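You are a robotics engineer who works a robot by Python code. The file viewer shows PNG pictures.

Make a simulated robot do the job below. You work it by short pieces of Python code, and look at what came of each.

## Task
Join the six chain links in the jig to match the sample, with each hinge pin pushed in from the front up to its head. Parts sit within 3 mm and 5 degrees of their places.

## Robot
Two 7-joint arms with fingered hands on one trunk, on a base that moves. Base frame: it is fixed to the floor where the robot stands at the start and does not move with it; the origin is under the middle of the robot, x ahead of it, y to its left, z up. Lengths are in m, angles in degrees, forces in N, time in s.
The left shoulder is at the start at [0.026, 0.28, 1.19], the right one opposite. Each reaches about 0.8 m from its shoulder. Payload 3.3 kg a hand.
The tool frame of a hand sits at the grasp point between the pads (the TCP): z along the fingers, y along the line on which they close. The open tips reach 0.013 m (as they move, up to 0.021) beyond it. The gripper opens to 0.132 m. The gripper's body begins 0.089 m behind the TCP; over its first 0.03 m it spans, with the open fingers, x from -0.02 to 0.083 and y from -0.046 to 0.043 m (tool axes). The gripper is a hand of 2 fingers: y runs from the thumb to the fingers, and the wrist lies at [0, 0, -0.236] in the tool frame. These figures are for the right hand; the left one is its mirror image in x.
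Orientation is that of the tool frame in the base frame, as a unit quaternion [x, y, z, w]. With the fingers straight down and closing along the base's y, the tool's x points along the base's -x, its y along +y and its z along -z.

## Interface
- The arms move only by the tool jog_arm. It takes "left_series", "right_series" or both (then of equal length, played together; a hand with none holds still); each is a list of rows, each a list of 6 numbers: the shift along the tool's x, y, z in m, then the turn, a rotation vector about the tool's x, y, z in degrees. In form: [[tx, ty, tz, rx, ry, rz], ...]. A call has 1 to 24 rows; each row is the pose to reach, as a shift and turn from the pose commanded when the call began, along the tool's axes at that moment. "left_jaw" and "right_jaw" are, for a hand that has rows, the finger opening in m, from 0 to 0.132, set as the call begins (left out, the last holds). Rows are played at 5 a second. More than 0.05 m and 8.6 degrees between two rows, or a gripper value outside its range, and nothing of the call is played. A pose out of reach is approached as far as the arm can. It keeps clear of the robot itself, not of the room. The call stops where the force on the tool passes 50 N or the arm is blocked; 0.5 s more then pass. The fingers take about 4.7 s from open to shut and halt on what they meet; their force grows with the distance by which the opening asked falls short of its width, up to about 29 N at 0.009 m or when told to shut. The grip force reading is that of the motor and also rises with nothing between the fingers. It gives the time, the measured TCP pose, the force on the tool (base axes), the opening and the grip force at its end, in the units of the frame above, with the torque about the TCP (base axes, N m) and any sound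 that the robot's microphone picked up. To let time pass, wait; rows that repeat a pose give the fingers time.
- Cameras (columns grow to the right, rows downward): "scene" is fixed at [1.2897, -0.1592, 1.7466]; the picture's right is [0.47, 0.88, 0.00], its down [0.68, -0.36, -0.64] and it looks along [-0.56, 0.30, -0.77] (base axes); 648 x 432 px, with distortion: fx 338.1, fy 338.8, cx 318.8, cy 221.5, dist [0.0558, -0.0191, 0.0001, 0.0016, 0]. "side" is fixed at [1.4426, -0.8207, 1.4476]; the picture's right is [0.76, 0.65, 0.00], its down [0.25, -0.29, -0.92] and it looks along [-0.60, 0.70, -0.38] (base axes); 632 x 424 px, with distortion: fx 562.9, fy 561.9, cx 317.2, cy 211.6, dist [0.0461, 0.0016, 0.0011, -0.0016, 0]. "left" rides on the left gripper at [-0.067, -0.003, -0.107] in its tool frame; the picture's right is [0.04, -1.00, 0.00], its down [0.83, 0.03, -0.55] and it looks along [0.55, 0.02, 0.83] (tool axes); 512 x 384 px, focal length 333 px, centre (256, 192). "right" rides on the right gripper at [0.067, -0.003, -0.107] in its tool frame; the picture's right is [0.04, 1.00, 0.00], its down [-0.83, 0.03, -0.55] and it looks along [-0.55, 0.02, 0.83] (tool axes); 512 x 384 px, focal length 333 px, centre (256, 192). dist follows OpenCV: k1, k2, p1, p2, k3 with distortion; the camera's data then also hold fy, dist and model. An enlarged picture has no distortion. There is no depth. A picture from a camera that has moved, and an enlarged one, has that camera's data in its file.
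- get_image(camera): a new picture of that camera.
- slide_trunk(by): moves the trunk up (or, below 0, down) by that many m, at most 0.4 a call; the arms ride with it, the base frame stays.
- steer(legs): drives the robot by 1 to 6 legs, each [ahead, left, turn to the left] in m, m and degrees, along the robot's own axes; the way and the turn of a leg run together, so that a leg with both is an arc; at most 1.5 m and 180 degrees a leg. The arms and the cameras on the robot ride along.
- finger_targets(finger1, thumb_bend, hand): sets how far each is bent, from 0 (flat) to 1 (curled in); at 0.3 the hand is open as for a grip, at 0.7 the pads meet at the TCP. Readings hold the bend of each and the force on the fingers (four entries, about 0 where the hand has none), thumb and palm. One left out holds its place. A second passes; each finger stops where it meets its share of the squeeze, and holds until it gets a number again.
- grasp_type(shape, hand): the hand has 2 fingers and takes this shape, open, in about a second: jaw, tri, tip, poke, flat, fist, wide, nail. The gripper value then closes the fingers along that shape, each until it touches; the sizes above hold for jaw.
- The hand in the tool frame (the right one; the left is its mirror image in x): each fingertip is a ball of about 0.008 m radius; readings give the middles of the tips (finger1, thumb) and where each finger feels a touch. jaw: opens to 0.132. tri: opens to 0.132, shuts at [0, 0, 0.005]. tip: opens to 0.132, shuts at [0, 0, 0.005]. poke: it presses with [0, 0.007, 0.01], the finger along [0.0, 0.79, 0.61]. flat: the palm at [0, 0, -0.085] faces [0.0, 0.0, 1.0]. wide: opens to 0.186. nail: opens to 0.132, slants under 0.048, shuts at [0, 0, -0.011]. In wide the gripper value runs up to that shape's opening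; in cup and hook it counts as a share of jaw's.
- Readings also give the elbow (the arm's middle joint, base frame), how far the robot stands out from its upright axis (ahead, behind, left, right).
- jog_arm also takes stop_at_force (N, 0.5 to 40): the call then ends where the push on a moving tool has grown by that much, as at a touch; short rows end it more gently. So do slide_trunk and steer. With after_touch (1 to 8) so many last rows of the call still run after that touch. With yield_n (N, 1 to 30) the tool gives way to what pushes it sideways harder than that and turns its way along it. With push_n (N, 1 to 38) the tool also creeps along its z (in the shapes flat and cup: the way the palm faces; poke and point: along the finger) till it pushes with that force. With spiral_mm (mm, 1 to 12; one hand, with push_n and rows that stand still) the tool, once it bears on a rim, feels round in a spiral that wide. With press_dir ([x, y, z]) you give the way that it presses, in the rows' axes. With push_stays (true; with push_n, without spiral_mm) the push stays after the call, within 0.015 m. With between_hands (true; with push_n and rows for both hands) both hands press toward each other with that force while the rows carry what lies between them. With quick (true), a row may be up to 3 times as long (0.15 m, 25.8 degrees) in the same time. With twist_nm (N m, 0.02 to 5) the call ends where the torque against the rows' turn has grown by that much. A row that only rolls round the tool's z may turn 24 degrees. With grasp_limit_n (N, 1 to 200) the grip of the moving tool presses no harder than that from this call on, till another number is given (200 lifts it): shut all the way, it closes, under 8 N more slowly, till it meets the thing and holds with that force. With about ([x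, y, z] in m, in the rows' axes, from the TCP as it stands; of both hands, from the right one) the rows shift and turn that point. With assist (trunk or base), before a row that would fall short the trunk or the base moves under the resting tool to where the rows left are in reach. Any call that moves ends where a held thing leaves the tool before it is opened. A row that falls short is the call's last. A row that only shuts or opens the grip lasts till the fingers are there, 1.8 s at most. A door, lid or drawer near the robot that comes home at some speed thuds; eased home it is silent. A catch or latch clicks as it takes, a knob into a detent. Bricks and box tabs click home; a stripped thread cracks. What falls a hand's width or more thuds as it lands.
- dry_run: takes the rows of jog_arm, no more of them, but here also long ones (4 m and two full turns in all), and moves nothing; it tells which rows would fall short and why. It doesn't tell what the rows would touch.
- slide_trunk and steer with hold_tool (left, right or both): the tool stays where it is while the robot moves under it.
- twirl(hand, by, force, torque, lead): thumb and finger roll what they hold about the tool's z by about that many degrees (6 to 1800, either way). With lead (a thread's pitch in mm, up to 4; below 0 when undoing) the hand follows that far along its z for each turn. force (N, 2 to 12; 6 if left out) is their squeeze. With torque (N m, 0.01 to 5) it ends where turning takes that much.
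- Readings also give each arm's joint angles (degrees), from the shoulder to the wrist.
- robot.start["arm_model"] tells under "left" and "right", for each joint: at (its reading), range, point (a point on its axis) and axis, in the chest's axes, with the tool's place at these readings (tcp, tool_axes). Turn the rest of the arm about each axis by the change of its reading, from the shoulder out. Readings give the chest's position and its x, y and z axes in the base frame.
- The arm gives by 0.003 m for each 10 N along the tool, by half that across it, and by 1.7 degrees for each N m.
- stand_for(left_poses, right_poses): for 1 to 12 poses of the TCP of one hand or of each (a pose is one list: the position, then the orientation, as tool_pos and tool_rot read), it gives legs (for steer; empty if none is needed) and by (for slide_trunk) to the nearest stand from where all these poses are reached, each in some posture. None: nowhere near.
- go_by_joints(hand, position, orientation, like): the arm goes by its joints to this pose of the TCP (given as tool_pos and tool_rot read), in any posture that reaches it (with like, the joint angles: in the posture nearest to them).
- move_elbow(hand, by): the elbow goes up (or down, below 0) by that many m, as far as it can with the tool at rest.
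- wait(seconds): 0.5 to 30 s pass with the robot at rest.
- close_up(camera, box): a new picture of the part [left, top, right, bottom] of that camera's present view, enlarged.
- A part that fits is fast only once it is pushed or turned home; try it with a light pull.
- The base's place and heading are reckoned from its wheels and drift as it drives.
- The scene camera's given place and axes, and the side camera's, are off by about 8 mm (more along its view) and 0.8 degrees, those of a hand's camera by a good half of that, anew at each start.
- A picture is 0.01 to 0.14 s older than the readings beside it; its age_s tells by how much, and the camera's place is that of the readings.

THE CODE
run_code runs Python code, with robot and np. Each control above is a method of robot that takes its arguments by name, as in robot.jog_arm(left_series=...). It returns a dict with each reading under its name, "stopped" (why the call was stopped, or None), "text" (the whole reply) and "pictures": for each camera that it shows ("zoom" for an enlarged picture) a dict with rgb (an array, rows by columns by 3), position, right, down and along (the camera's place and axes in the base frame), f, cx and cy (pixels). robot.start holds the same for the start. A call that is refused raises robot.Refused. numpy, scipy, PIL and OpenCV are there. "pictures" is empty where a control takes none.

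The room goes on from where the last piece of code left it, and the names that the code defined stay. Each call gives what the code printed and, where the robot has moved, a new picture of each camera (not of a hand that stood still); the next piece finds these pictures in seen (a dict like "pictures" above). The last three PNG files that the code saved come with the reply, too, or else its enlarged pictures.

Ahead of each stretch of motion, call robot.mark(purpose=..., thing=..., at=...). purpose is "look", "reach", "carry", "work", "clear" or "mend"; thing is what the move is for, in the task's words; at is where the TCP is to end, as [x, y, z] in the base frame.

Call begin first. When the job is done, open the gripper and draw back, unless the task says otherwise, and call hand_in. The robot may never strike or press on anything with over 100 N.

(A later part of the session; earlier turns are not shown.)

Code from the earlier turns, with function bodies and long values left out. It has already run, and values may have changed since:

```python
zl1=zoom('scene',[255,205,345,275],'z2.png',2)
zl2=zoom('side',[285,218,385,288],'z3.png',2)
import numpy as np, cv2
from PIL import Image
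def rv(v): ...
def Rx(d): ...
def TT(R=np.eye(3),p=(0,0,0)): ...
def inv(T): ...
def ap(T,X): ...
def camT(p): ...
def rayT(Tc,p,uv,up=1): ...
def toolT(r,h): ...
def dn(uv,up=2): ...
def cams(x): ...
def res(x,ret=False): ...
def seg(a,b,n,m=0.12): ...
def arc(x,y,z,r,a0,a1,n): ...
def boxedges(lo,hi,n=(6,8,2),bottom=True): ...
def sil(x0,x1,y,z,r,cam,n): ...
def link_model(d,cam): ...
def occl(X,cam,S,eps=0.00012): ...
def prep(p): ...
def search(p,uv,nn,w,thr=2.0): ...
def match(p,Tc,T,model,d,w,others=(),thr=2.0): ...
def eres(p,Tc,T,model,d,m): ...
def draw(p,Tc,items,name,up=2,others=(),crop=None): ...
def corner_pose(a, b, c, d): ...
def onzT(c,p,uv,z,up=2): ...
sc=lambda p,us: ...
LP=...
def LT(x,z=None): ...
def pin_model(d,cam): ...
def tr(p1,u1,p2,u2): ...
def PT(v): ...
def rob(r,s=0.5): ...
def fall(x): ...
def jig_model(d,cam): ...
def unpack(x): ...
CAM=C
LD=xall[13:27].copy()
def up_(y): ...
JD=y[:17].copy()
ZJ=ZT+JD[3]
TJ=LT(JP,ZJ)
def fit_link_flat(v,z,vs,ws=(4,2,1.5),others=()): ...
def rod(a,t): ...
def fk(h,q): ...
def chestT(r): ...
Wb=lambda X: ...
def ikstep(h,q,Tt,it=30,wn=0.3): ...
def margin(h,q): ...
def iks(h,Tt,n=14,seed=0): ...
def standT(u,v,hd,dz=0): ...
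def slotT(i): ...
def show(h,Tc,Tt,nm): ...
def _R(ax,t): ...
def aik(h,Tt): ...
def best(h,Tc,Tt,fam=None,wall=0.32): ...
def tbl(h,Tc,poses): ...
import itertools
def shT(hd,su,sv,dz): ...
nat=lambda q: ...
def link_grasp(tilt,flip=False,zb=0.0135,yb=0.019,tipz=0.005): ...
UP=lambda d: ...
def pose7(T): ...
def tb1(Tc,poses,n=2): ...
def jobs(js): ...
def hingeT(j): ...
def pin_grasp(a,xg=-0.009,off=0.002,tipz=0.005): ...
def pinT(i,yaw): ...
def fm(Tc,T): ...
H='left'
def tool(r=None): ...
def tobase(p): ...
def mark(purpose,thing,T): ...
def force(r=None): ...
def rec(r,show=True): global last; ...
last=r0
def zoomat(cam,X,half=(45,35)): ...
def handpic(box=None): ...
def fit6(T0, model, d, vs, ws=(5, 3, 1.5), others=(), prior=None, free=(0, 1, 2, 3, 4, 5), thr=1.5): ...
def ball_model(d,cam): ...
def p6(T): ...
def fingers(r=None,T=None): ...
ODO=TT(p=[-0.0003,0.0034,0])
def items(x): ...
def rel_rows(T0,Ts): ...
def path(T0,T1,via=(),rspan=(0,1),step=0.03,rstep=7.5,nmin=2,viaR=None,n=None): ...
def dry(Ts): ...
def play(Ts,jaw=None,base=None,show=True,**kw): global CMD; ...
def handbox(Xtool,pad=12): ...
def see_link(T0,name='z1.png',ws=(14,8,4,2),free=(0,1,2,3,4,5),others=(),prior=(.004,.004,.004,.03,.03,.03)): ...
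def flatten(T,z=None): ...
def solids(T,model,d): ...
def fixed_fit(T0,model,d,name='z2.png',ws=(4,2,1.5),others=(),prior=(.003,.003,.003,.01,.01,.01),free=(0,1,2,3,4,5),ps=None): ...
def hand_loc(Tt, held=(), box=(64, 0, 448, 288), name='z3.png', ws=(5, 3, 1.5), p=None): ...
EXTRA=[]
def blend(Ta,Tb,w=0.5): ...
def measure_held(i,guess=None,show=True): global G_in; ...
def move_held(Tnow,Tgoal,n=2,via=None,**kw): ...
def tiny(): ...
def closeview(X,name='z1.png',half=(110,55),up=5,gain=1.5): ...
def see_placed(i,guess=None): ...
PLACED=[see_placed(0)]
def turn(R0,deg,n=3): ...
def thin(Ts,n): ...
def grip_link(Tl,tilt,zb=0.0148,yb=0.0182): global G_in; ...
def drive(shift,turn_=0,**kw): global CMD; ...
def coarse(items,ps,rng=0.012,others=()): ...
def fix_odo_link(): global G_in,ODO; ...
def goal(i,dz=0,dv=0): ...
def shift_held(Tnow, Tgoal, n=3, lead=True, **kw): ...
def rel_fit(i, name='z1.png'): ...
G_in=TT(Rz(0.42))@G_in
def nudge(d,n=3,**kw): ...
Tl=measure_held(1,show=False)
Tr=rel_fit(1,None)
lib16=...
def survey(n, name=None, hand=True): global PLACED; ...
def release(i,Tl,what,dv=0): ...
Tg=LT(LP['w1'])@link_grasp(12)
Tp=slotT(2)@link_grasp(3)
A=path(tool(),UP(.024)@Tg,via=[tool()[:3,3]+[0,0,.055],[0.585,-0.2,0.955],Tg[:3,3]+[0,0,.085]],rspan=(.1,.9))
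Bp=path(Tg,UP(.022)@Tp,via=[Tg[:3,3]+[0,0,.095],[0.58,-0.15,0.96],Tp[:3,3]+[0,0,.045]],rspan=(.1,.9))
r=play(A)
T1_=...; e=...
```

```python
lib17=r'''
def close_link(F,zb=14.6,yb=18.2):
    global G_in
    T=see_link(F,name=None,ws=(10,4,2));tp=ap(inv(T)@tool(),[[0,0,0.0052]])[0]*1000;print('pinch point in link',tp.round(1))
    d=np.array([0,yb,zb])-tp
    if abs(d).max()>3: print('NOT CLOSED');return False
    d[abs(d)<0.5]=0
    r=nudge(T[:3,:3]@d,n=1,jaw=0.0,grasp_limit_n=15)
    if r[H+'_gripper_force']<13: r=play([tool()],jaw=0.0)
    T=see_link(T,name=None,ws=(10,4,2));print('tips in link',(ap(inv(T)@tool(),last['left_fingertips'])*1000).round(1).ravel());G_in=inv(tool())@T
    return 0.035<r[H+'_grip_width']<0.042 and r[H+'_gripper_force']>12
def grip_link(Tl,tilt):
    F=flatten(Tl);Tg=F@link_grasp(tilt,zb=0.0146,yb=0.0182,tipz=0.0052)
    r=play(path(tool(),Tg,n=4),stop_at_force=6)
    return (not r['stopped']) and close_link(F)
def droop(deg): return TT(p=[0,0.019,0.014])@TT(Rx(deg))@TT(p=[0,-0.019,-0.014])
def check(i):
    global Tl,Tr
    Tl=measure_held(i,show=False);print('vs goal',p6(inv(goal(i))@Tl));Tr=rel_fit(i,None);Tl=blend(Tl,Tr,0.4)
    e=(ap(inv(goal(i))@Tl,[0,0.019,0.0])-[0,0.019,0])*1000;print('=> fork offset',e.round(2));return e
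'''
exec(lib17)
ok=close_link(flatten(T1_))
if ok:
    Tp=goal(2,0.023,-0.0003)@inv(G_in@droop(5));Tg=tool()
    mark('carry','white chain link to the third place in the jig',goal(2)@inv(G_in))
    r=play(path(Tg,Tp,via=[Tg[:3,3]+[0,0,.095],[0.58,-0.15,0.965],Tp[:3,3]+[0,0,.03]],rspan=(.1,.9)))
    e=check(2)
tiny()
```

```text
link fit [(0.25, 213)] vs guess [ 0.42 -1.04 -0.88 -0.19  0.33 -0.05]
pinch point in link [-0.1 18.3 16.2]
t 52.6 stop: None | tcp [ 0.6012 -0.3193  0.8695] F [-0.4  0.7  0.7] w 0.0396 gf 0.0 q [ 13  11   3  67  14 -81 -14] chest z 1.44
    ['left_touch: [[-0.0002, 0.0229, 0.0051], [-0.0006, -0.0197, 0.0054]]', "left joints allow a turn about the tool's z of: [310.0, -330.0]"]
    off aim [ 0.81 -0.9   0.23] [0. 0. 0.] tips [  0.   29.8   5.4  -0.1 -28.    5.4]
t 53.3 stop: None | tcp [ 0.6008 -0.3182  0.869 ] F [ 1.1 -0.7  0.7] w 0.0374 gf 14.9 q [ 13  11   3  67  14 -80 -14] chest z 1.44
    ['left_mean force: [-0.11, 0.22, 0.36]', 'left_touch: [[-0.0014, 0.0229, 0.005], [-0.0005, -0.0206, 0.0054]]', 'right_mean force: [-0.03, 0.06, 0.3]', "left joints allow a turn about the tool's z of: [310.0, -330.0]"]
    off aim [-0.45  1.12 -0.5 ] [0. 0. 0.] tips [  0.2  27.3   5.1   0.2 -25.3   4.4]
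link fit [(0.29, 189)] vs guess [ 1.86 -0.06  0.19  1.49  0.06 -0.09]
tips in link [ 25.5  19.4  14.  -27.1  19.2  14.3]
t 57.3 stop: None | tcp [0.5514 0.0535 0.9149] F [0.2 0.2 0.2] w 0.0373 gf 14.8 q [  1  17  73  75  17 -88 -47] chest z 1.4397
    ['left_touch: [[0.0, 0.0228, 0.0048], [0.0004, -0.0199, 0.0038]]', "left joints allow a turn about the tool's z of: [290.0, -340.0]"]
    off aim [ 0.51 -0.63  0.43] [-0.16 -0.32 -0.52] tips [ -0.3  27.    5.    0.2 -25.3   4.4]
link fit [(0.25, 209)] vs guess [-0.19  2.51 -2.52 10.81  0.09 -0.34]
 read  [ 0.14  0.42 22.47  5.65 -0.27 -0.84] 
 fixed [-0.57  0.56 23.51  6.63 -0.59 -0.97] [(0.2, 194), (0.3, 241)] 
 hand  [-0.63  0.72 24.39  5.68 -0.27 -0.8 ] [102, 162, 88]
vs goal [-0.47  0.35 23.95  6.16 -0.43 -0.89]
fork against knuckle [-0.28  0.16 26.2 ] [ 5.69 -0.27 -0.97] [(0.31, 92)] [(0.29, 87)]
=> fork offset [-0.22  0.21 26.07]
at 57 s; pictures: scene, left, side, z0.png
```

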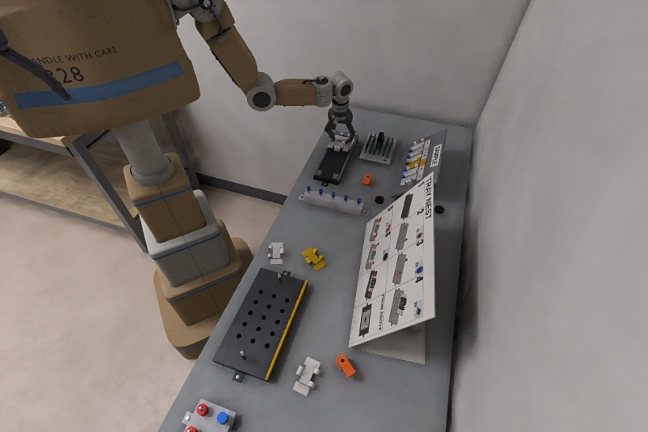

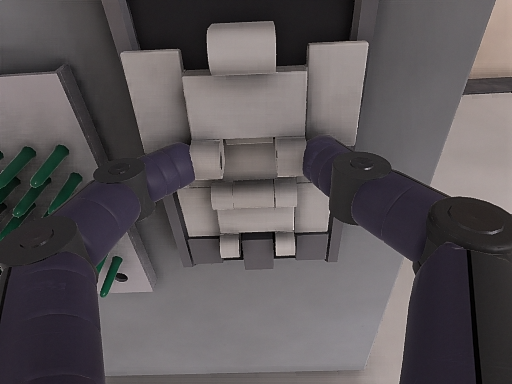

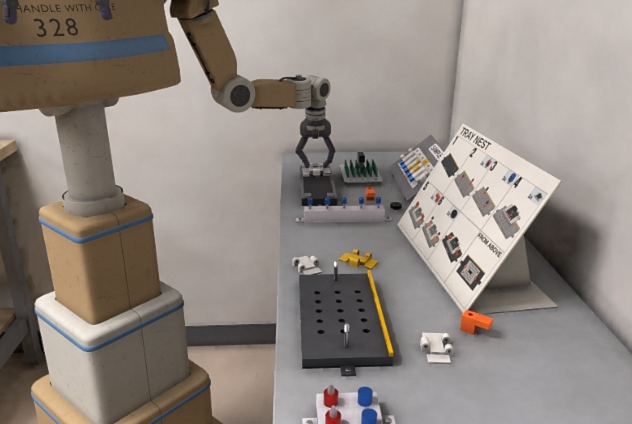

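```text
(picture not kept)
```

```python
r=move_held(Tl,goal(2,0.0195,-0.0005),n=3)
e=check(2)
if abs(e[0])<0.45 and -1.5<e[1]<0.5:
    r=nudge([-0.6*e[0],0.6*(-0.5-e[1]),5.7-e[2]],n=4,stop_at_force=4);e=check(2)
tiny()
```

```text
t 58.3 stop: None | tcp [0.5529 0.0531 0.9086] F [ 0.6  0.2 -0.3] w 0.0373 gf 14.4 q [  4  21  80  68  14 -89 -50] chest z 1.4397
    ['left_touch: [[-0.0006, 0.0225, 0.0052], [-0.0005, -0.0207, 0.0043]]', "left joints allow a turn about the tool's z of: [290.0, -330.0]"]
    off aim [ 1.09 -1.36  0.19] [0.03 0.07 0.48] tips [ -0.3  27.    5.    0.2 -25.3   4.4]
link fit [(0.25, 209)] vs guess [-0.01  0.03 -0.01  0.07  0.03  0.02]
 read  [ 1.83 -1.85 18.07 -0.22  0.19  0.48] 
 fixed [ 0.6  -0.45 18.2   0.54 -0.08  0.28] [(0.25, 196), (0.43, 217)] 
 hand  [ 0.67 -0.45 18.68 -0.18  0.18  0.47] [83, 156, 108]
vs goal [ 0.77 -0.75 18.44  0.18  0.05  0.38]
fork against knuckle [ 0.51 -1.07 18.75] [-0.19  0.18  0.15] [(0.28, 93)] [(0.38, 105)]
=> fork offset [ 0.59 -0.87 18.6 ]
at 58 s; pictures: scene, left, side, z0.png
```

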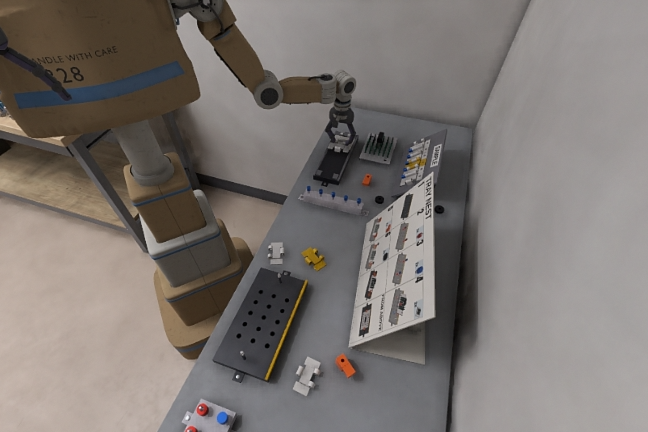

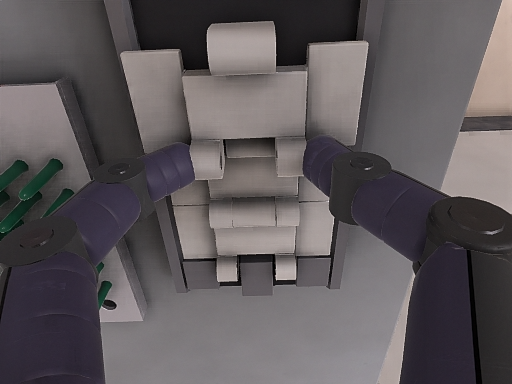

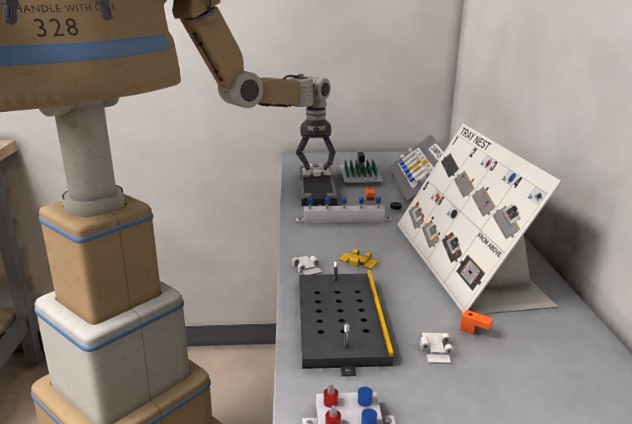

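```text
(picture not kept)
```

```python
def sink(e,zend=5.7,dv=-0.4,g=0.8):
    T0=tool();du=-g*e[0];dv_=0.6*(dv-e[1]);dz=zend-e[2]
    zs=[min(0,18.6-e[2]),min(0,18.6-e[2])-1.0];zs+=list(np.linspace(zs[-1],dz,4)[1:])
    return play([TT(p=np.array([du,dv_,z])/1000)@T0 for z in zs],stop_at_force=4)
def seat(e,zend=1.0):
    return nudge([-0.5*e[0],0.6*(0.0-e[1]),zend-e[2]],n=3,stop_at_force=4)
r=sink(e);e=check(2)
if not r['stopped'] and e[2]<8 and abs(e[1])<1.5:
    r=seat(e);e=check(2)
tiny()
```

```text
t 59.7 stop: None | tcp [0.5497 0.0553 0.8951] F [ 0.9 -0.1 -0.1] w 0.0373 gf 14.8 q [  5  21  81  65  13 -86 -51] chest z 1.4397
    ['left_touch: [[0.0003, 0.0228, 0.0048], [0.0002, -0.0198, 0.0035]]', "left joints allow a turn about the tool's z of: [290.0, -330.0]"]
    off aim [-2.69  1.91 -0.6 ] [0.1  0.05 0.  ] tips [ -0.3  27.    5.    0.2 -25.3   4.4]
link fit [(0.29, 208)] vs guess [ 0.06  0.03 -0.04  0.26  0.   -0.11]
 read  [-1.28  0.41  4.49  0.14  0.24  0.36] 
 fixed [-0.85  1.09  4.74  0.78  0.03  0.45] [(0.24, 196), (0.37, 205)] 
 hand  [-0.72  1.03  5.01  0.18  0.26  0.34] [60, 105, 102]
vs goal [-0.65  0.77  4.88  0.48  0.15  0.4 ]
fork against knuckle [-0.52  0.49  5.1 ] [0.18 0.26 0.38] [(0.33, 84)] [(0.39, 88)]
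=> fork offset [-0.68  0.65  5.06]
t 60.6 stop: None | tcp [0.5508 0.0551 0.8911] F [1.1 0.7 0.6] w 0.0374 gf 14.7 q [  5  21  81  64  13 -85 -51] chest z 1.4397
    ['left_touch: [[0.0002, 0.0243, 0.005], [-0.0013, -0.0203, 0.0038]]', "left joints allow a turn about the tool's z of: [290.0, -330.0]"]
    off aim [0.72 0.2  0.06] [0. 0. 0.] tips [ -0.3  27.    5.    0.2 -25.3   4.4]
link fit [(0.27, 203)] vs guess [ 0.1   0.04 -0.1   0.01  0.04  0.01]
 read  [-0.11  0.26  0.39  0.15  0.28  0.37] 
 fixed [-0.39  0.09  0.93  0.8  -0.02  0.18] [(0.25, 189), (0.31, 201)] 
 hand  [-0.32  0.37  0.82  0.18  0.3   0.35] [42, 78, 118]
vs goal [-0.22 -0.06  0.87  0.49  0.14  0.27]
fork against knuckle [-0.07 -0.13  0.86] [0.19 0.3  0.43] [(0.38, 81)] [(0.49, 90)]
=> fork offset [-0.21 -0.09  0.97]
at 61 s; pictures: scene, left, side, z0.png
```

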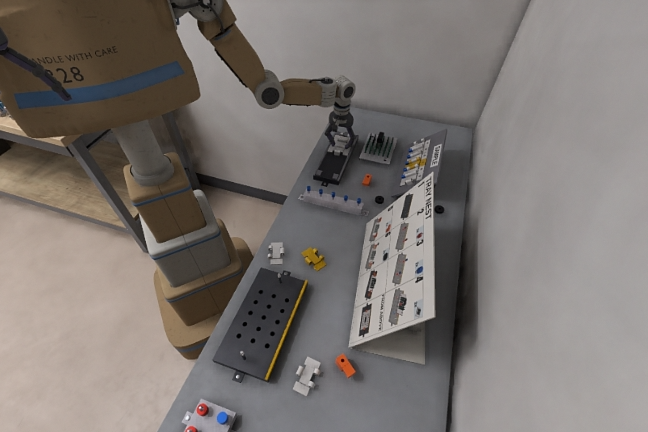

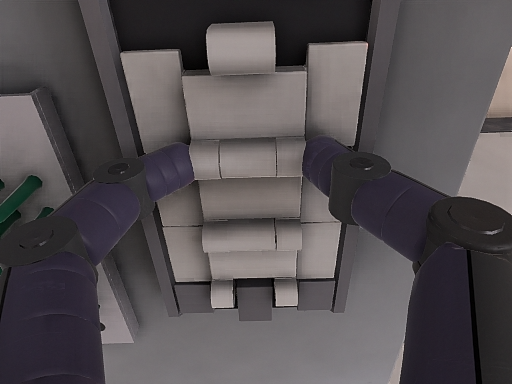

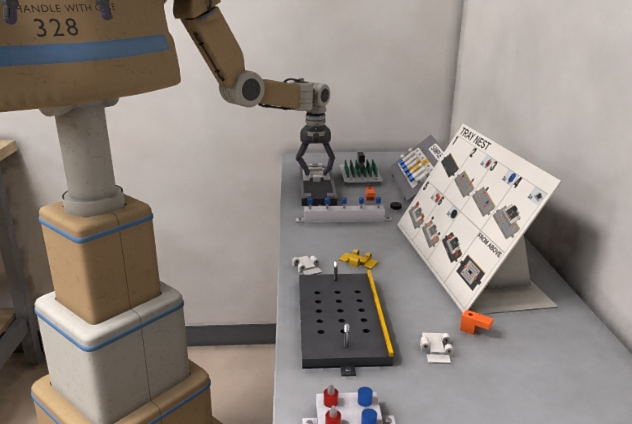

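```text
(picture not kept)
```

```python
release(2,Tl,'third chain link')
print(ap(ODO@chestT(last),[0.0167,0.28,0]))
out=[]
for su,sv,dz in list(itertools.product((0.16,0.2,0.24,0.28),(-0.38,-0.33,-0.28),(0.19,0.22,0.25)))+[(0.24,-0.192,d) for d in (0.17,0.19,0.21)]:
    Tc=shT(-43.7,su,sv,dz)
    row=[min(best('left',Tc,T@link_grasp(0),lambda q:nat(q)&(abs(q[:,4])<45))[0] for T in Ts_) for Ts_ in ((slotT(3),UP(.04)@slotT(3)),(slotT(4),UP(.04)@slotT(4)),(LT(LP['y']),UP(.07)@LT(LP['y'])),(LT(LP['w2']),UP(.05)@LT(LP['w2'])),(LT([0.56,-0.25,20],0.935),))]
    out.append((round(min(row)),su,sv,dz,np.round(row).tolist()))
for o in sorted(out,reverse=True)[:6]+out[-3:]:print(o)
tiny()
```

```text
t 61.7 stop: None | tcp [0.5489 0.0548 0.8907] F [0.1 0.5 0.9] w 0.0547 gf 0.1 q [  5  21  81  64  13 -85 -51] chest z 1.4397
    ['left_mean force: [0.76, 0.74, 0.06]', 'right_mean force: [-0.01, -0.13, -0.06]', "left joints allow a turn about the tool's z of: [290.0, -330.0]"]
    off aim [-1.9  -0.25 -0.4 ] [ 0.1   0.05 -0.  ] tips [  0.1  36.6   5.5   0.3 -35.4   4. ]
link 0 [0.08 0.4  0.24] [(0.18, 84), (0.26, 148)] free [ 0.06  0.5  -0.06 -0.28  0.27  0.32]
link 1 [-0.17  0.65  0.51] [(0.3, 81), (0.38, 135)] free [-0.19  0.24  0.21 -0.32  0.26  0.59]
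link 2 [-0.25 -0.    0.54] [(0.24, 223), (0.38, 237)] free [-0.26  0.16 -0.12  0.03 -0.07  0.52]
[ 0.2402 -0.1939  1.4392]
(11, 0.24, -0.28, 0.25, [29.0, 24.0, 26.0, 19.0, 11.0])
(11, 0.24, -0.33, 0.25, [17.0, 32.0, 22.0, 18.0, 11.0])
(10, 0.28, -0.28, 0.25, [23.0, 19.0, 19.0, 18.0, 10.0])
(10, 0.28, -0.33, 0.25, [33.0, 25.0, 17.0, 17.0, 10.0])
(7, 0.2, -0.28, 0.22, [29.0, 21.0, 26.0, 14.0, 7.0])
(5, 0.24, -0.28, 0.22, [20.0, 16.0, 18.0, 12.0, 5.0])
(-1, 0.24, -0.192, 0.17, [3.0, 1.0, 14.0, -1.0, -1.0])
(-1, 0.24, -0.192, 0.19, [7.0, 5.0, 20.0, 10.0, -1.0])
(3, 0.24, -0.192, 0.21, [11.0, 9.0, 26.0, 13.0, 3.0])
at 62 s; pictures: scene, left, side, z0.png
```

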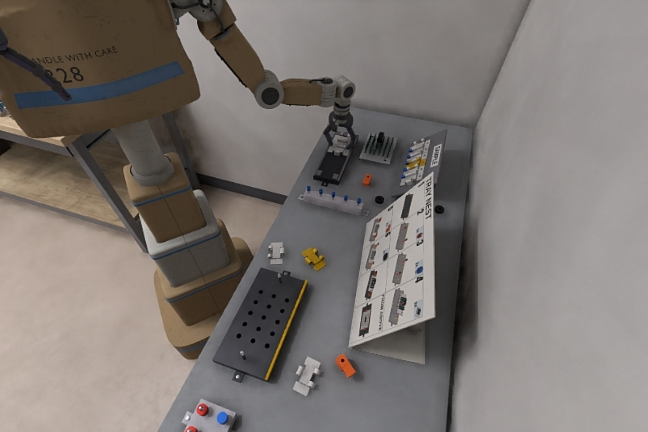

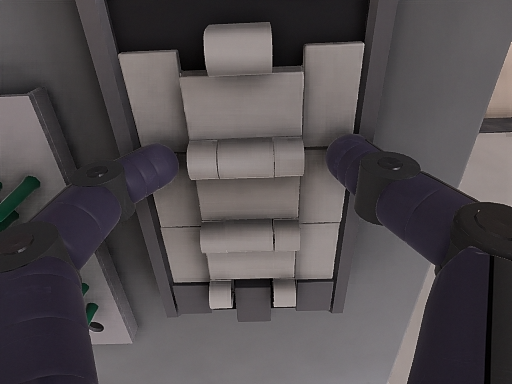

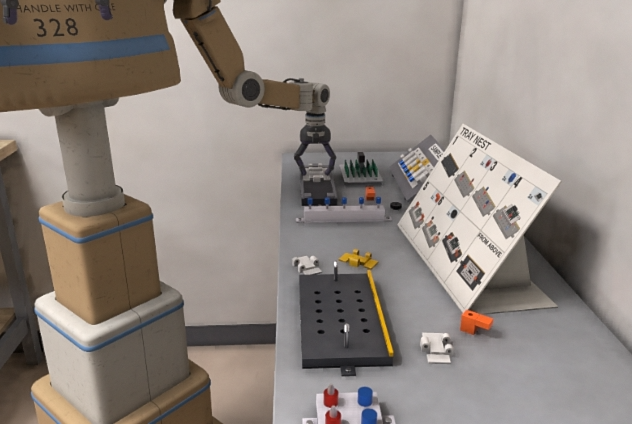

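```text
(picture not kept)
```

```python
Tg=LT(LP['y'])@link_grasp(3);T1=TT(p=[0,0.10,0.03])@Tg
mark('reach','yellow chain link',Tg)
A=path(tool(),T1,via=[tool()[:3,3]+[0,0,.055],[0.615,-0.18,0.952],T1[:3,3]+[0,0,.055]],rspan=(.1,.9))
print(min(T[2,3] for T in A if abs(T[1,3]+0.229)<0.06))
r=play(A)
if not r['stopped']:
    r=drive([0,-0.10,0])
    Ty=see_link(LT(LP['y']),name=None,ws=(25,14,8,4,2));print(ap(inv(Ty)@tool(),last['left_fingertips'])*1000)
tiny()
```

```text
0.9514331959182797
t 65.8 stop: None | tcp [ 0.6365 -0.3496  0.899 ] F [-0.8 -0.7  0. ] w 0.0541 gf 0.0 q [ 26   8  15  57  18 -83 -24] chest z 1.4407
    ["left joints allow a turn about the tool's z of: [310.0, -330.0]"]
    off aim [ 2.36 -1.1   0.65] [-0.14  0.07  0.03] tips [  0.   34.9   4.7   0.3 -35.4   4. ]
t 67.5 stop: None | tcp [ 0.6357 -0.4488  0.8992] F [ 0.   0.  -0.1] w 0.0541 gf 0.0 q [ 26   8  15  57  18 -83 -24] chest z 1.4399
link fit [(0.24, 247)] vs guess [ 1.24  1.55 -0.53 -0.57  0.34  0.09]
[[ 34.9163  17.6221  45.626 ]
 [-35.3872  17.8495  45.7892]]
at 68 s; pictures: scene, right, left, side, z0.png
```

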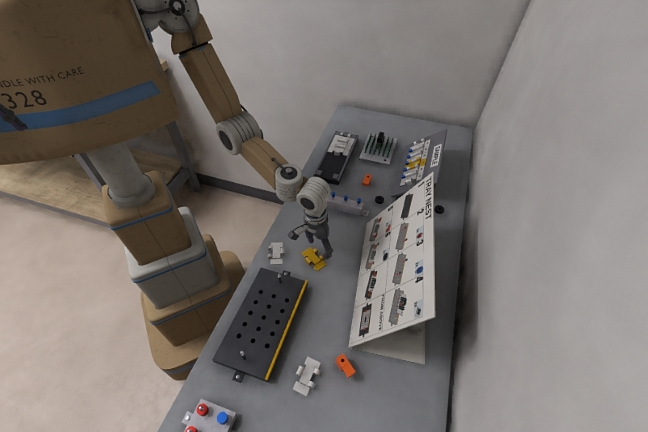

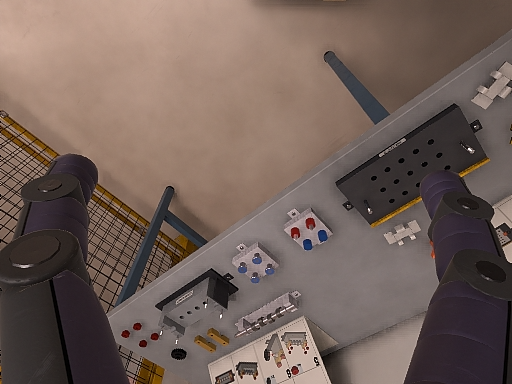

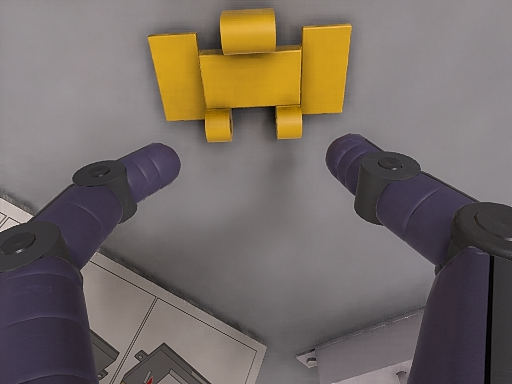

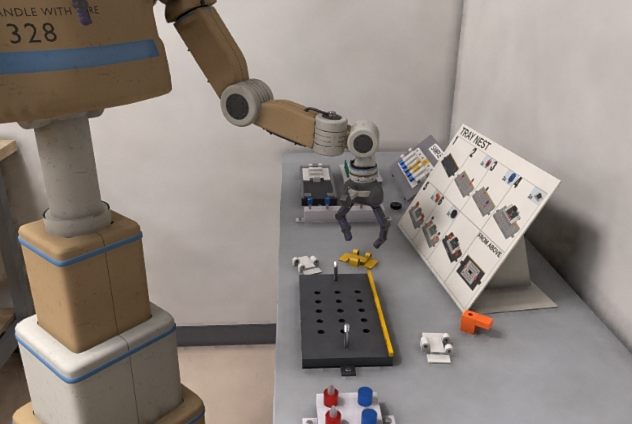

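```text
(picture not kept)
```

```python
lib17=lib17.replace("r=nudge(T[:3,:3]@d,n=1,jaw=0.0,grasp_limit_n=15)","r=play([TT(p=T[:3,:3]@d/1000)@tool()]*(2 if abs(d).max()>0 else 1),jaw=0.0,grasp_limit_n=15)");exec(lib17)
def settled(G):
    z=inv(G)[:3,2];return G@droop(np.degrees(np.arctan2(z[1],-z[2]))+0.6)
def carry(i,what,turn_=None,mid=None):
    Tp=goal(i,0.0215,-0.0004)@inv(settled(G_in));Tg=tool()
    mark('carry',what,goal(i)@inv(G_in))
    Ts=path(Tg,Tp,via=[Tg[:3,3]+[0,0,.07]]+(mid or [[0.62,-0.30,0.957],[0.60,-0.12,0.957]])+[Tp[:3,3]+[0,0,.03]],rspan=(.07,.9),viaR=None if turn_ is None else turn(Tg[:3,:3],turn_),n=None if turn_ is None else 24)
    print(len(Ts),'height over pins',min(T[2,3] for T in Ts if abs(T[1,3]+0.22)<0.07))
    return play(Ts)
ok=grip_link(Ty,3)
ODO=TT(p=[-0.001,-0.0003,0])@ODO
if ok:
    r=carry(3,'yellow chain link to the fourth place in the jig');e=check(3)
tiny()
```

```text
t 69.1 stop: None | tcp [ 0.6368 -0.4476  0.87  ] F [-0.3  0.3  0.7] w 0.0541 gf 0.0 q [ 28   8  17  47  15 -75 -24] chest z 1.4399
    ["left joints allow a turn about the tool's z of: [240.0, -250.0]"]
    off aim [1.19 0.87 0.92] [-0.14  0.06  0.03] tips [  0.   34.9   4.7   0.3 -35.4   4. ]
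link fit [(0.24, 229)] vs guess [ 1.34  0.05 -0.14 -0.51  0.39 -0.01]
pinch point in link [-0.9 19.4 15.8]
t 69.9 stop: None | tcp [ 0.6368 -0.4497  0.8689] F [-0.7  1.   1.3] w 0.0395 gf 2.4 q [ 29   8  17  46  15 -74 -23] chest z 1.4399
    ['left_touch: [[-0.0027, 0.025, 0.01], [-0.0001, -0.021, 0.0036]]', "left joints allow a turn about the tool's z of: [230.0, -250.0]"]
    off aim [-0.14 -0.56  0.13] [ 0.01 -0.11 -0.  ] tips [  0.2  27.9   5.   -0.3 -27.7   5. ]
t 70.6 stop: None | tcp [ 0.6371 -0.4494  0.869 ] F [ 0.1  0.6 -0.1] w 0.0381 gf 14.7 q [ 29   8  17  46  15 -74 -23] chest z 1.4399
    ['left_mean force: [-0.37, 0.08, 0.68]', 'left_touch: [[-0.0013, 0.0221, 0.0048], [-0.0014, -0.0225, 0.0045]]', 'right_mean force: [-0.06, 0.32, 0.0]', "left joints allow a turn about the tool's z of: [230.0, -250.0]"]
    off aim [0.28 0.29 0.1 ] [0. 0. 0.] tips [ -0.3  25.6   4.9   0.4 -27.    3.7]
link fit [(0.3, 208)] vs guess [ 0.55 -0.01  1.39  1.8  -0.05 -0.66]
tips in link [ 25.1  18.5  13.4 -27.5  18.5  14.2]
20 height over pins 0.955147287274899
t 75.0 stop: None | tcp [0.5515 0.0164 0.9084] F [ 0.1  0.4 -1.2] w 0.0379 gf 15.3 q [  3  32  88  52  12 -83 -56] chest z 1.4402
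    ['left_touch: [[0.0004, 0.0219, 0.0051], [-0.0001, -0.0218, 0.0041]]', "left joints allow a turn about the tool's z of: [200.0, -300.0]"]
    off aim [-0.77  0.85 -3.86] [-0.04 -0.12 -0.35] tips [ -0.3  25.6   4.9   0.4 -27.    3.7]
link fit [(0.28, 209)] vs guess [-0.01  0.08 -0.43  2.17 -0.15  0.1 ]
 read  [-0.93 -0.03 17.98 -0.12 -0.27 -0.25] 
 fixed [ 0.28  1.3  19.38  0.46 -0.46 -0.47] [(0.28, 196), (0.38, 221)] 
 hand  [ 0.71  0.57 20.52 -0.1  -0.27 -0.28] [26, 51, 138, 98]
vs goal [ 0.56  0.93 19.95  0.18 -0.37 -0.37]
fork against knuckle [ 0.64  0.37 20.37] [-0.1  -0.28 -0.93] [(0.35, 94)] [(0.33, 97)]
=> fork offset [ 0.67  0.71 20.15]
at 75 s; pictures: scene, left, side, z0.png
```

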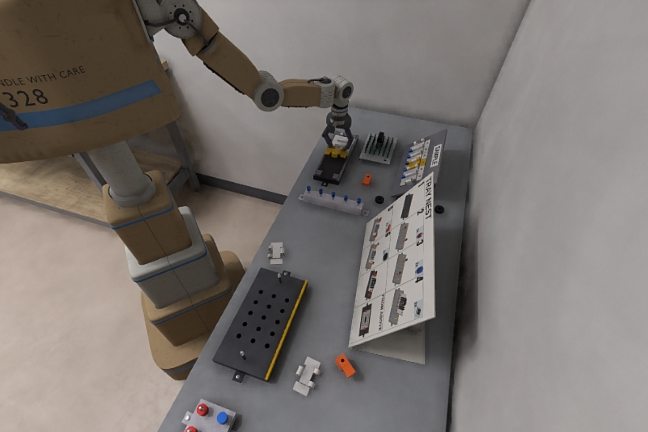

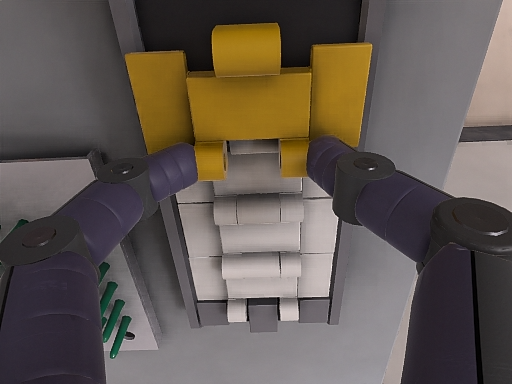

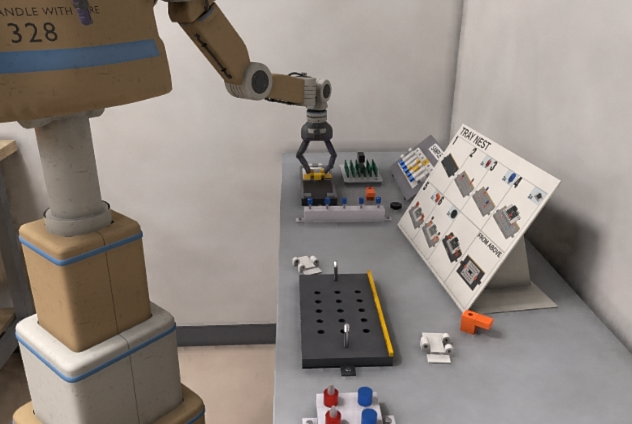

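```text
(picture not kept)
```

```python
def sink(e,zend=5.7,dv=-0.4,g=0.8,rot=(0,0,0)):
    T0=tool();du=-g*e[0];dv_=0.7*(dv-e[1]);dz=zend-e[2];c=ap(T0@G_in,[0,0.019,0]);Rc=TT(p=c)@TT(rv(np.radians(rot)))@TT(p=-c)
    zs=[min(0,18.8-e[2]),min(0,18.8-e[2])-1.0];zs+=list(np.linspace(zs[-1],dz,4)[1:])
    return play([TT(p=np.array([du,dv_,z])/1000)@Rc@T0 for z in zs],stop_at_force=4)
r=sink(e,rot=(0,0.3,0.5));e=check(3)
if not r['stopped'] and e[2]<8 and abs(e[1])<1.5:
    r=seat(e);e=check(3)
tiny()
```

```text
t 76.4 stop: None | tcp [0.5511 0.0156 0.8966] F [0.8 0.5 0.2] w 0.0379 gf 14.6 q [  4  32  88  47  11 -80 -55] chest z 1.4402
    ['left_touch: [[0.0005, 0.0224, 0.0054], [0.0001, -0.0222, 0.0035]]', "left joints allow a turn about the tool's z of: [190.0, -280.0]"]
    off aim [-0.04 -0.01  2.65] [ 0.1  -0.25  0.37] tips [ -0.3  25.6   4.9   0.4 -27.    3.7]
link fit [(0.34, 209)] vs guess [ 0.    0.01 -0.03  0.04  0.03 -0.02]
 read  [-1.13 -0.77  6.12  0.03 -0.18  0.6 ] 
 fixed [ 0.87 -0.15  7.02  0.4  -0.32  0.54] [(0.25, 186), (0.45, 214)] 
 hand  [ 0.98  0.01  7.13  0.04 -0.19  0.55] [28, 19, 83, 82]
vs goal [ 0.99 -0.07  7.08  0.22 -0.25  0.55]
fork against knuckle [ 0.53 -0.28  7.15] [ 0.05 -0.19 -0.25] [(0.44, 92)] [(0.28, 80)]
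=> fork offset [ 0.7  -0.15  7.15]
t 77.4 stop: None | tcp [0.5504 0.0157 0.8906] F [ 0.7 -0.4  0.1] w 0.0379 gf 15.3 q [  4  33  89  45  11 -78 -55] chest z 1.4402
    ['left_touch: [[-0.0002, 0.0217, 0.0048], [-0.0002, -0.0221, 0.0039]]', "left joints allow a turn about the tool's z of: [180.0, -270.0]"]
    off aim [-0.29 -0.03  0.15] [0. 0. 0.] tips [ -0.3  25.6   4.9   0.4 -27.    3.7]
link fit [(0.36, 202)] vs guess [ 0.12 -0.03 -0.17 -0.46 -0.11 -0.01]
 read  [-1.65 -0.74 -0.05 -0.43 -0.3   0.58] 
 fixed [-0.37 -0.24  1.01  0.4  -0.38  0.3 ] [(0.32, 189), (0.41, 202)] 
 hand  [-0.21 -0.08  1.04 -0.4  -0.28  0.52] [29, 14, 80, 116]
vs goal [-0.22 -0.16  1.02  0.   -0.33  0.41]
fork against knuckle [-0.39 -0.23  0.89] [-0.4  -0.28 -0.03] [(0.48, 81)] [(0.34, 85)]
=> fork offset [-0.37 -0.19  0.97]
at 77 s; pictures: scene, left, side, z0.png
```

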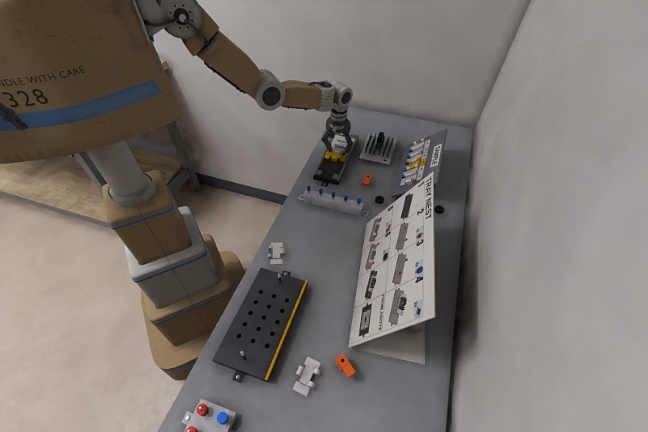

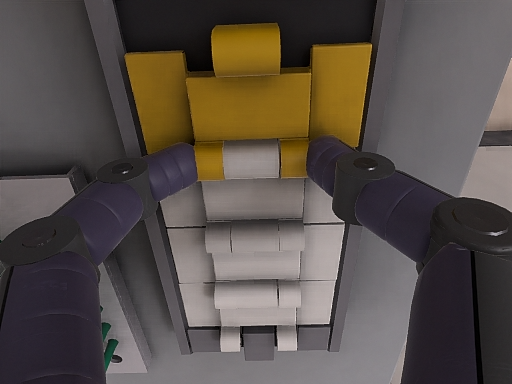

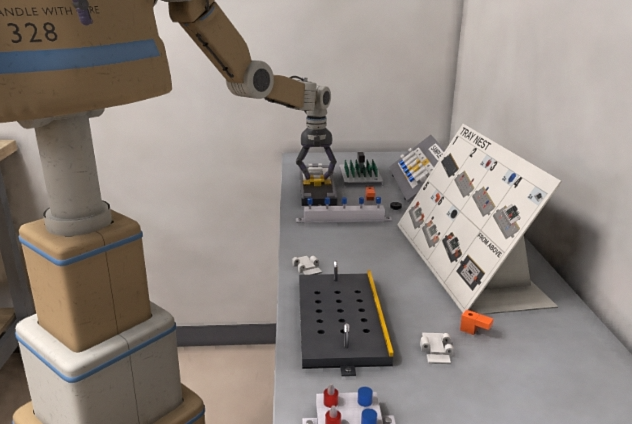

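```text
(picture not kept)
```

```python
release(3,Tl,'yellow chain link')
ODO=TT(p=[0.0012,0.0006,0.0008])@ODO
c1=tr(zl1,(160,777),zl2,(198,681));c2=onzT(CAM['side'],zl2,(1020,665),c1[2]);print('plate',c1,c2,ap(inv(LT(LP['w2'])),[c1,c2]))
Tg=LT(LP['w2'])@link_grasp(0);Tp=slotT(4)@link_grasp(0)
A=path(tool(),UP(.028)@Tg,via=[tool()[:3,3]+[0,0,.055],[0.60,-0.12,0.95],[0.59,-0.30,0.95],Tg[:3,3]+[0,0,.065]],rspan=(.07,.92),viaR=turn(tool()[:3,:3],112.5),n=24)
Bp=path(Tg,UP(.022)@Tp,via=[Tg[:3,3]+[0,0,.07],[0.60,-0.32,0.957],[0.60,-0.12,0.957],Tp[:3,3]+[0,0,.052]],rspan=(.07,.9),viaR=turn(Tg[:3,:3],-112.5))
dry(thin(A,10)+[Tg]+thin(Bp,12)+[Tp]);tiny()
```

```text
t 78.4 stop: None | tcp [0.55   0.0157 0.8906] F [0.5 0.1 0.3] w 0.0548 gf 0.0 q [  4  33  89  46  11 -78 -55] chest z 1.4402
    ['left_mean force: [0.2, 0.24, -0.14]', 'right_mean force: [-0.08, 0.15, 0.18]', "left joints allow a turn about the tool's z of: [180.0, -270.0]"]
    off aim [-0.42 -0.01  0.  ] [0. 0. 0.] tips [  0.9  35.2   5.3   0.  -35.4   3.9]
link 0 [0.04 0.34 0.01] [(0.19, 60), (0.38, 144)] free [ 0.02  0.58 -0.1  -0.2   0.29  0.18]
link 1 [-0.15  0.52  0.64] [(0.34, 68), (0.37, 121)] free [-0.19  0.16  0.19 -0.57  0.31  0.67]
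link 2 [-0.09  0.19  0.34] [(0.28, 80), (0.51, 141)] free [-0.08 -0.59  0.63  0.    0.02  0.38]
link 3 [-0.12 -0.64  0.72] [(0.26, 225), (0.45, 239)] free [-0.1  -0.32 -0.27 -0.26 -0.16  0.66]
plate [ 0.4881 -0.5545  0.8694] [ 0.6318 -0.5545  0.8694] [[-0.0595  0.0442  0.0196]
 [-0.1144 -0.0886  0.0196]]
every row is in reach
left fingertips at the last pose, as now bent (base frame): [[0.439, 0.389, 0.886], [0.388, 0.341, 0.887]]
at 78 s; pictures: scene, left, side, z0.png
```

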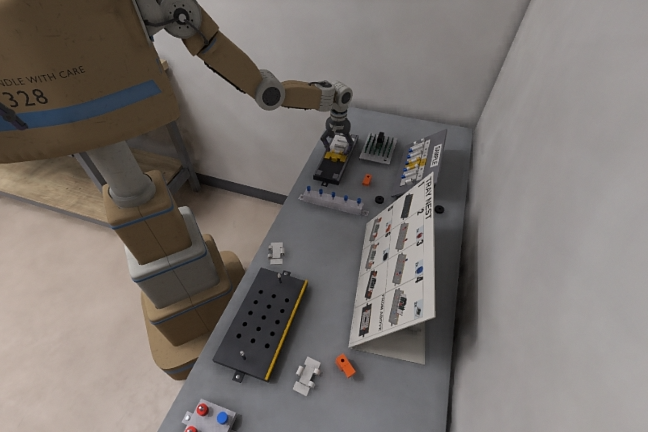

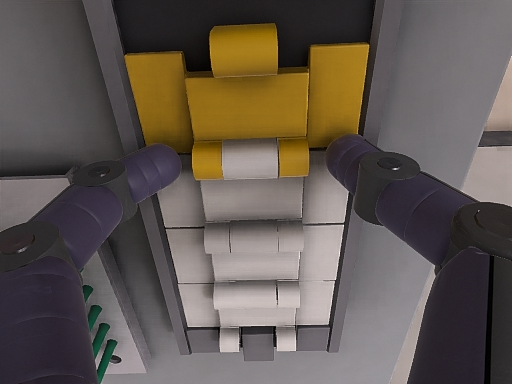

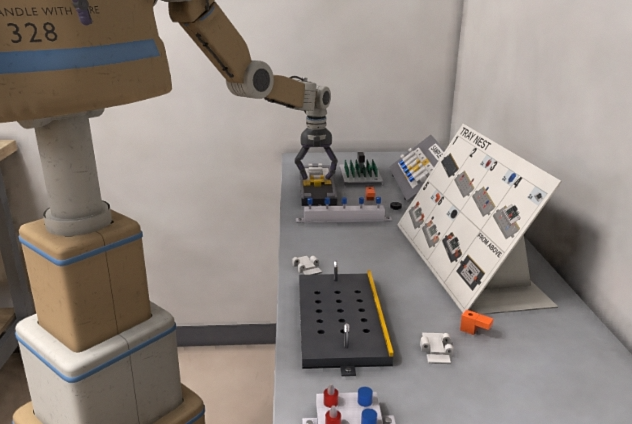

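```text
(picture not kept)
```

```python
mark('reach','white chain link at the front edge',Tg)
r=play(A)
if not r['stopped']:
    T2=see_link(LT(LP['w2']),name=None,ws=(20,10,4,2))
    e=p6(inv(LT(LP['w2']))@T2);ok=False
    if abs(e[:3]).max()<5 and abs(e[3:]).max()<1.2: ok=grip_link(T2,0)
    if ok:
        r=carry(4,'white chain link to the fifth place in the jig',-112.5,[[0.60,-0.33,0.957],[0.60,-0.13,0.957]]);e=check(4)
tiny()
```

```text
t 83.7 stop: None | tcp [ 0.4893 -0.4893  0.8972] F [ 0.2 -0.3  0.3] w 0.0547 gf 0.1 q [ 10   0  -8  80  66 -92  97] chest z 1.4397
    ["left joints allow a turn about the tool's z of: [360.0, -90.0]"]
    off aim [0.65 0.5  0.84] [ 0.29  0.3  -0.17] tips [  0.9  35.2   5.3  -0.6 -36.3   4.3]
link fit [(0.28, 247)] vs guess [-1.31 -4.37  1.05 -0.5   0.12  0.07]
t 85.8 stop: None | tcp [ 0.494  -0.4902  0.8705] F [ 0.7 -0.1  1.2] w 0.0547 gf 0.1 q [ 12  -7   5  74  57 -81  96] chest z 1.4397
    ["left joints allow a turn about the tool's z of: [360.0, -20.0]"]
    off aim [ 0.12 -1.11 -0.16] [-0.18  0.27  0.24] tips [  0.9  35.2   5.3   0.2 -34.1   3.3]
link fit [(0.27, 225)] vs guess [ 0.06  1.07 -0.78 -0.18  0.08 -0.05]
pinch point in link [-1.2 17.4 15.3]
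t 86.7 stop: None | tcp [ 0.4933 -0.4884  0.8691] F [-0.3 -0.9 -0.2] w 0.0405 gf 5.7 q [ 12  -7   5  74  57 -81  96] chest z 1.4397
    ['left_touch: [[-0.0006, 0.0207, 0.0044], [0.0001, -0.0203, 0.0039]]', "left joints allow a turn about the tool's z of: [360.0, -20.0]"]
    off aim [ 0.42  1.03 -0.73] [-0.13 -0.09  0.  ] tips [  0.6  27.9   5.4   0.6 -28.6   5.3]
t 87.3 stop: None | tcp [ 0.4933 -0.4884  0.8691] F [-0.4  0.2 -0.2] w 0.0381 gf 15.0 q [ 12  -7   5  74  57 -81  96] chest z 1.4397
    ['left_mean force: [0.18, -0.3, 0.08]', 'left_touch: [[-0.0001, 0.0209, 0.0057], [0.0004, -0.0222, 0.0038]]', 'right_mean force: [0.22, -0.14, -0.06]', "left joints allow a turn about the tool's z of: [360.0, -20.0]"]
    off aim [0. 0. 0.] [0. 0. 0.] tips [  0.7  25.4   4.2  -0.4 -27.1   3.5]
link fit [(0.31, 209)] vs guess [ 0.02 -0.88  0.51  1.92  0.23 -0.25]
tips in link [ 26.   19.7  13.8 -26.5  18.1  14.4]
24 height over pins 0.9558144799412224
t 93.2 stop: None | tcp [ 0.5537 -0.0243  0.9142] F [ 1.1  0.6 -0.6] w 0.0377 gf 15.2 q [  4  24  84  64   6 -89 -46] chest z 1.4394
    ['left_touch: [[-0.0009, 0.0214, 0.0063], [0.0005, -0.0232, 0.0048]]', "left joints allow a turn about the tool's z of: [290.0, -330.0]"]
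    off aim [ 0.08 -1.6   2.1 ] [-0.14 -0.24  0.1 ] tips [  0.7  25.4   4.2  -0.4 -27.1   3.5]
link fit [(0.24, 217)] vs guess [ 0.3   0.18 -0.41  2.02 -0.   -0.16]
 read  [ 0.61 -2.28 22.95  2.74 -0.24 -0.06] 
 fixed [ 0.94 -1.44 22.57  3.52 -0.65 -0.38] [(0.27, 202), (0.45, 225)] 
 hand  [ 1.19 -1.86 23.54  2.78 -0.26 -0.07] [29, 0, 60, 137, 104]
vs goal [ 0.94 -1.02 23.05  3.15 -0.45 -0.22]
fork against knuckle [ 0.92 -1.57 24.52] [ 2.78 -0.28 -0.91] [(0.27, 95)] [(0.29, 104)]
=> fork offset [ 0.98 -1.25 24.27]
at 93 s; pictures: scene, left, side, z0.png
```

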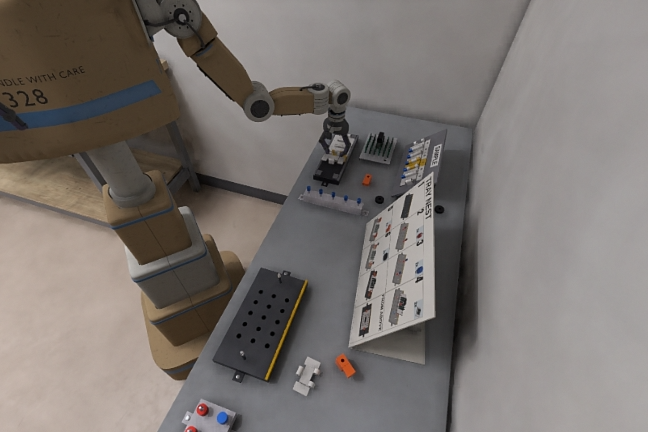

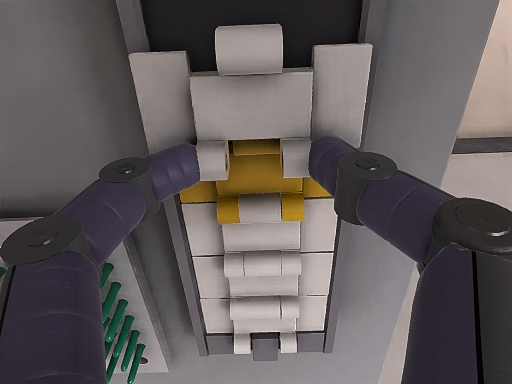

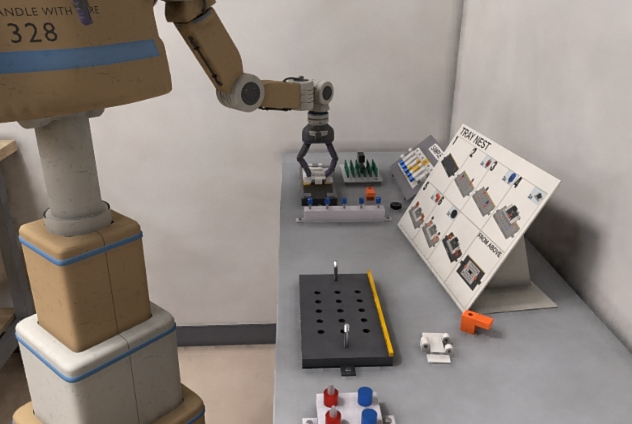

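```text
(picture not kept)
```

```python
r=move_held(Tl,goal(4,0.0197,-0.0005),n=3)
e=check(4)
if abs(e[0])<1.0 and abs(e[1])<2:
    r=sink(e);e=check(4)
tiny()
```

```text
t 94.2 stop: None | tcp [ 0.5533 -0.0219  0.9092] F [-0.1  0.1  0.1] w 0.0377 gf 15.6 q [  4  27  87  59   5 -88 -48] chest z 1.4394
    ['left_touch: [[0.0003, 0.0221, 0.006], [0.0001, -0.0225, 0.0037]]', "left joints allow a turn about the tool's z of: [290.0, -320.0]"]
    off aim [ 0.46  0.81 -0.46] [ 0.16  0.13 -0.16] tips [  0.7  25.4   4.2  -0.4 -27.1   3.5]
link fit [(0.24, 215)] vs guess [-0.02  0.01 -0.03  0.06 -0.   -0.  ]
 read  [ 0.04 -0.7  18.86 -0.05  0.27 -0.02] 
 fixed [-0.14  0.22 17.97  0.57  0.04 -0.18] [(0.24, 201), (0.42, 215)] 
 hand  [ 0.29 -0.74 19.08 -0.03  0.26 -0.05] [21, 0, 31, 119, 106]
vs goal [-0.05  0.37 18.53  0.27  0.15 -0.11]
fork against knuckle [ 0.02 -0.53 19.18] [-0.02  0.26 -0.89] [(0.31, 95)] [(0.35, 105)]
=> fork offset [ 0.01  0.01 18.84]
t 95.4 stop: stopped in row 4 (left hand): the force on the tool changed by as much as was asked; the commanded pose now lies on the row's line, as far along as the tool got | tcp [ 0.5537 -0.0229  0.9084] F [ 0.3  0.6 -0.5] w 0.0377 gf 14.7 q [  4  27  86  59   5 -88 -48] chest z 1.4394
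    ['left_touch: [[-0.0001, 0.0223, 0.0061], [0.0, -0.0229, 0.0043]]', "left joints allow a turn about the tool's z of: [290.0, -320.0]", "stopped in row 4 (left hand): the force on the tool changed by as much as was asked; the commanded pose now lies on the row's line, as far along as the tool got"]
    off aim [ 0.38 -0.76 12.34] [0. 0. 0.] tips [  0.7  25.4   4.2  -0.4 -27.1   3.5]
link fit [(0.25, 212)] vs guess [-0.03  0.02 -0.09  0.34 -0.01 -0.01]
 read  [ 0.38 -1.73 17.98  0.29  0.26 -0.03] 
 fixed [-0.37 -0.55 17.47  1.19 -0.09 -0.21] [(0.29, 202), (0.4, 219)] 
 hand  [-0.04 -1.53 18.59  0.31  0.24 -0.04] [26, 0, 29, 117, 109]
vs goal [-0.33 -0.4  18.03  0.75  0.08 -0.13]
fork against knuckle [ 0.22 -1.12 18.8 ] [ 0.32  0.24 -0.13] [(0.24, 94)] [(0.37, 109)]
=> fork offset [-0.08 -0.69 18.49]
at 95 s; pictures: scene, left, side, z0.png
```

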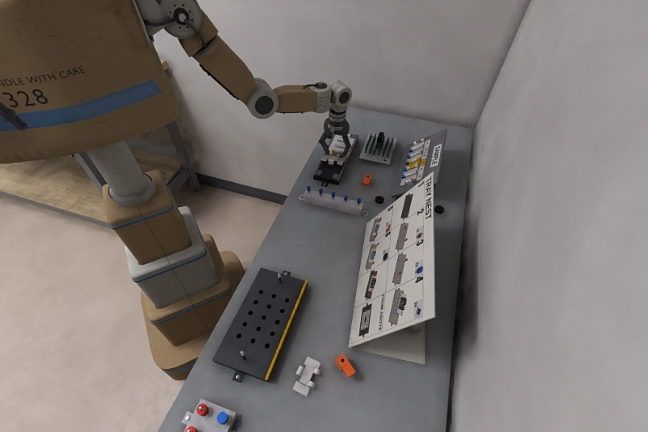

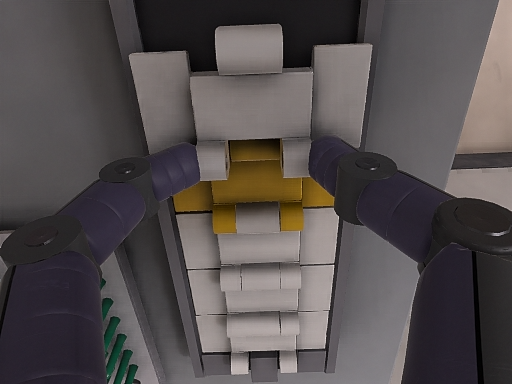

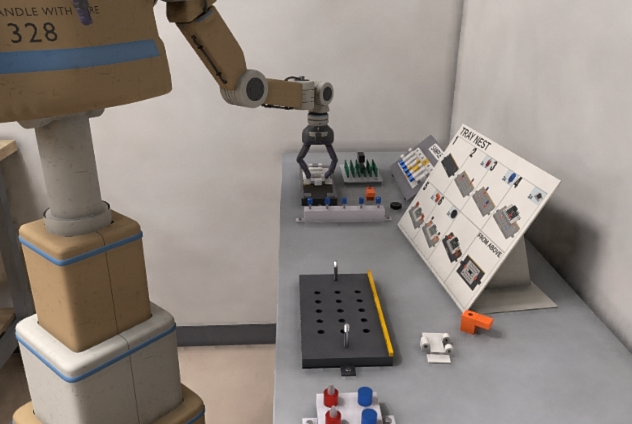

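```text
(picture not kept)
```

```python
def gaps(box=(210,125,298,191),name='z1.png'):
    p=handpic(list(box));im=(255*(p['rgb']/p['rgb'].max())**0.7).astype(np.uint8);Image.fromarray(im).resize((900,675),Image.BICUBIC).save(name)
gaps();print(last['left_torque'])
```

```text
[0.01, 0.01, 0.03]
at 95 s; pictures: z1.png
```

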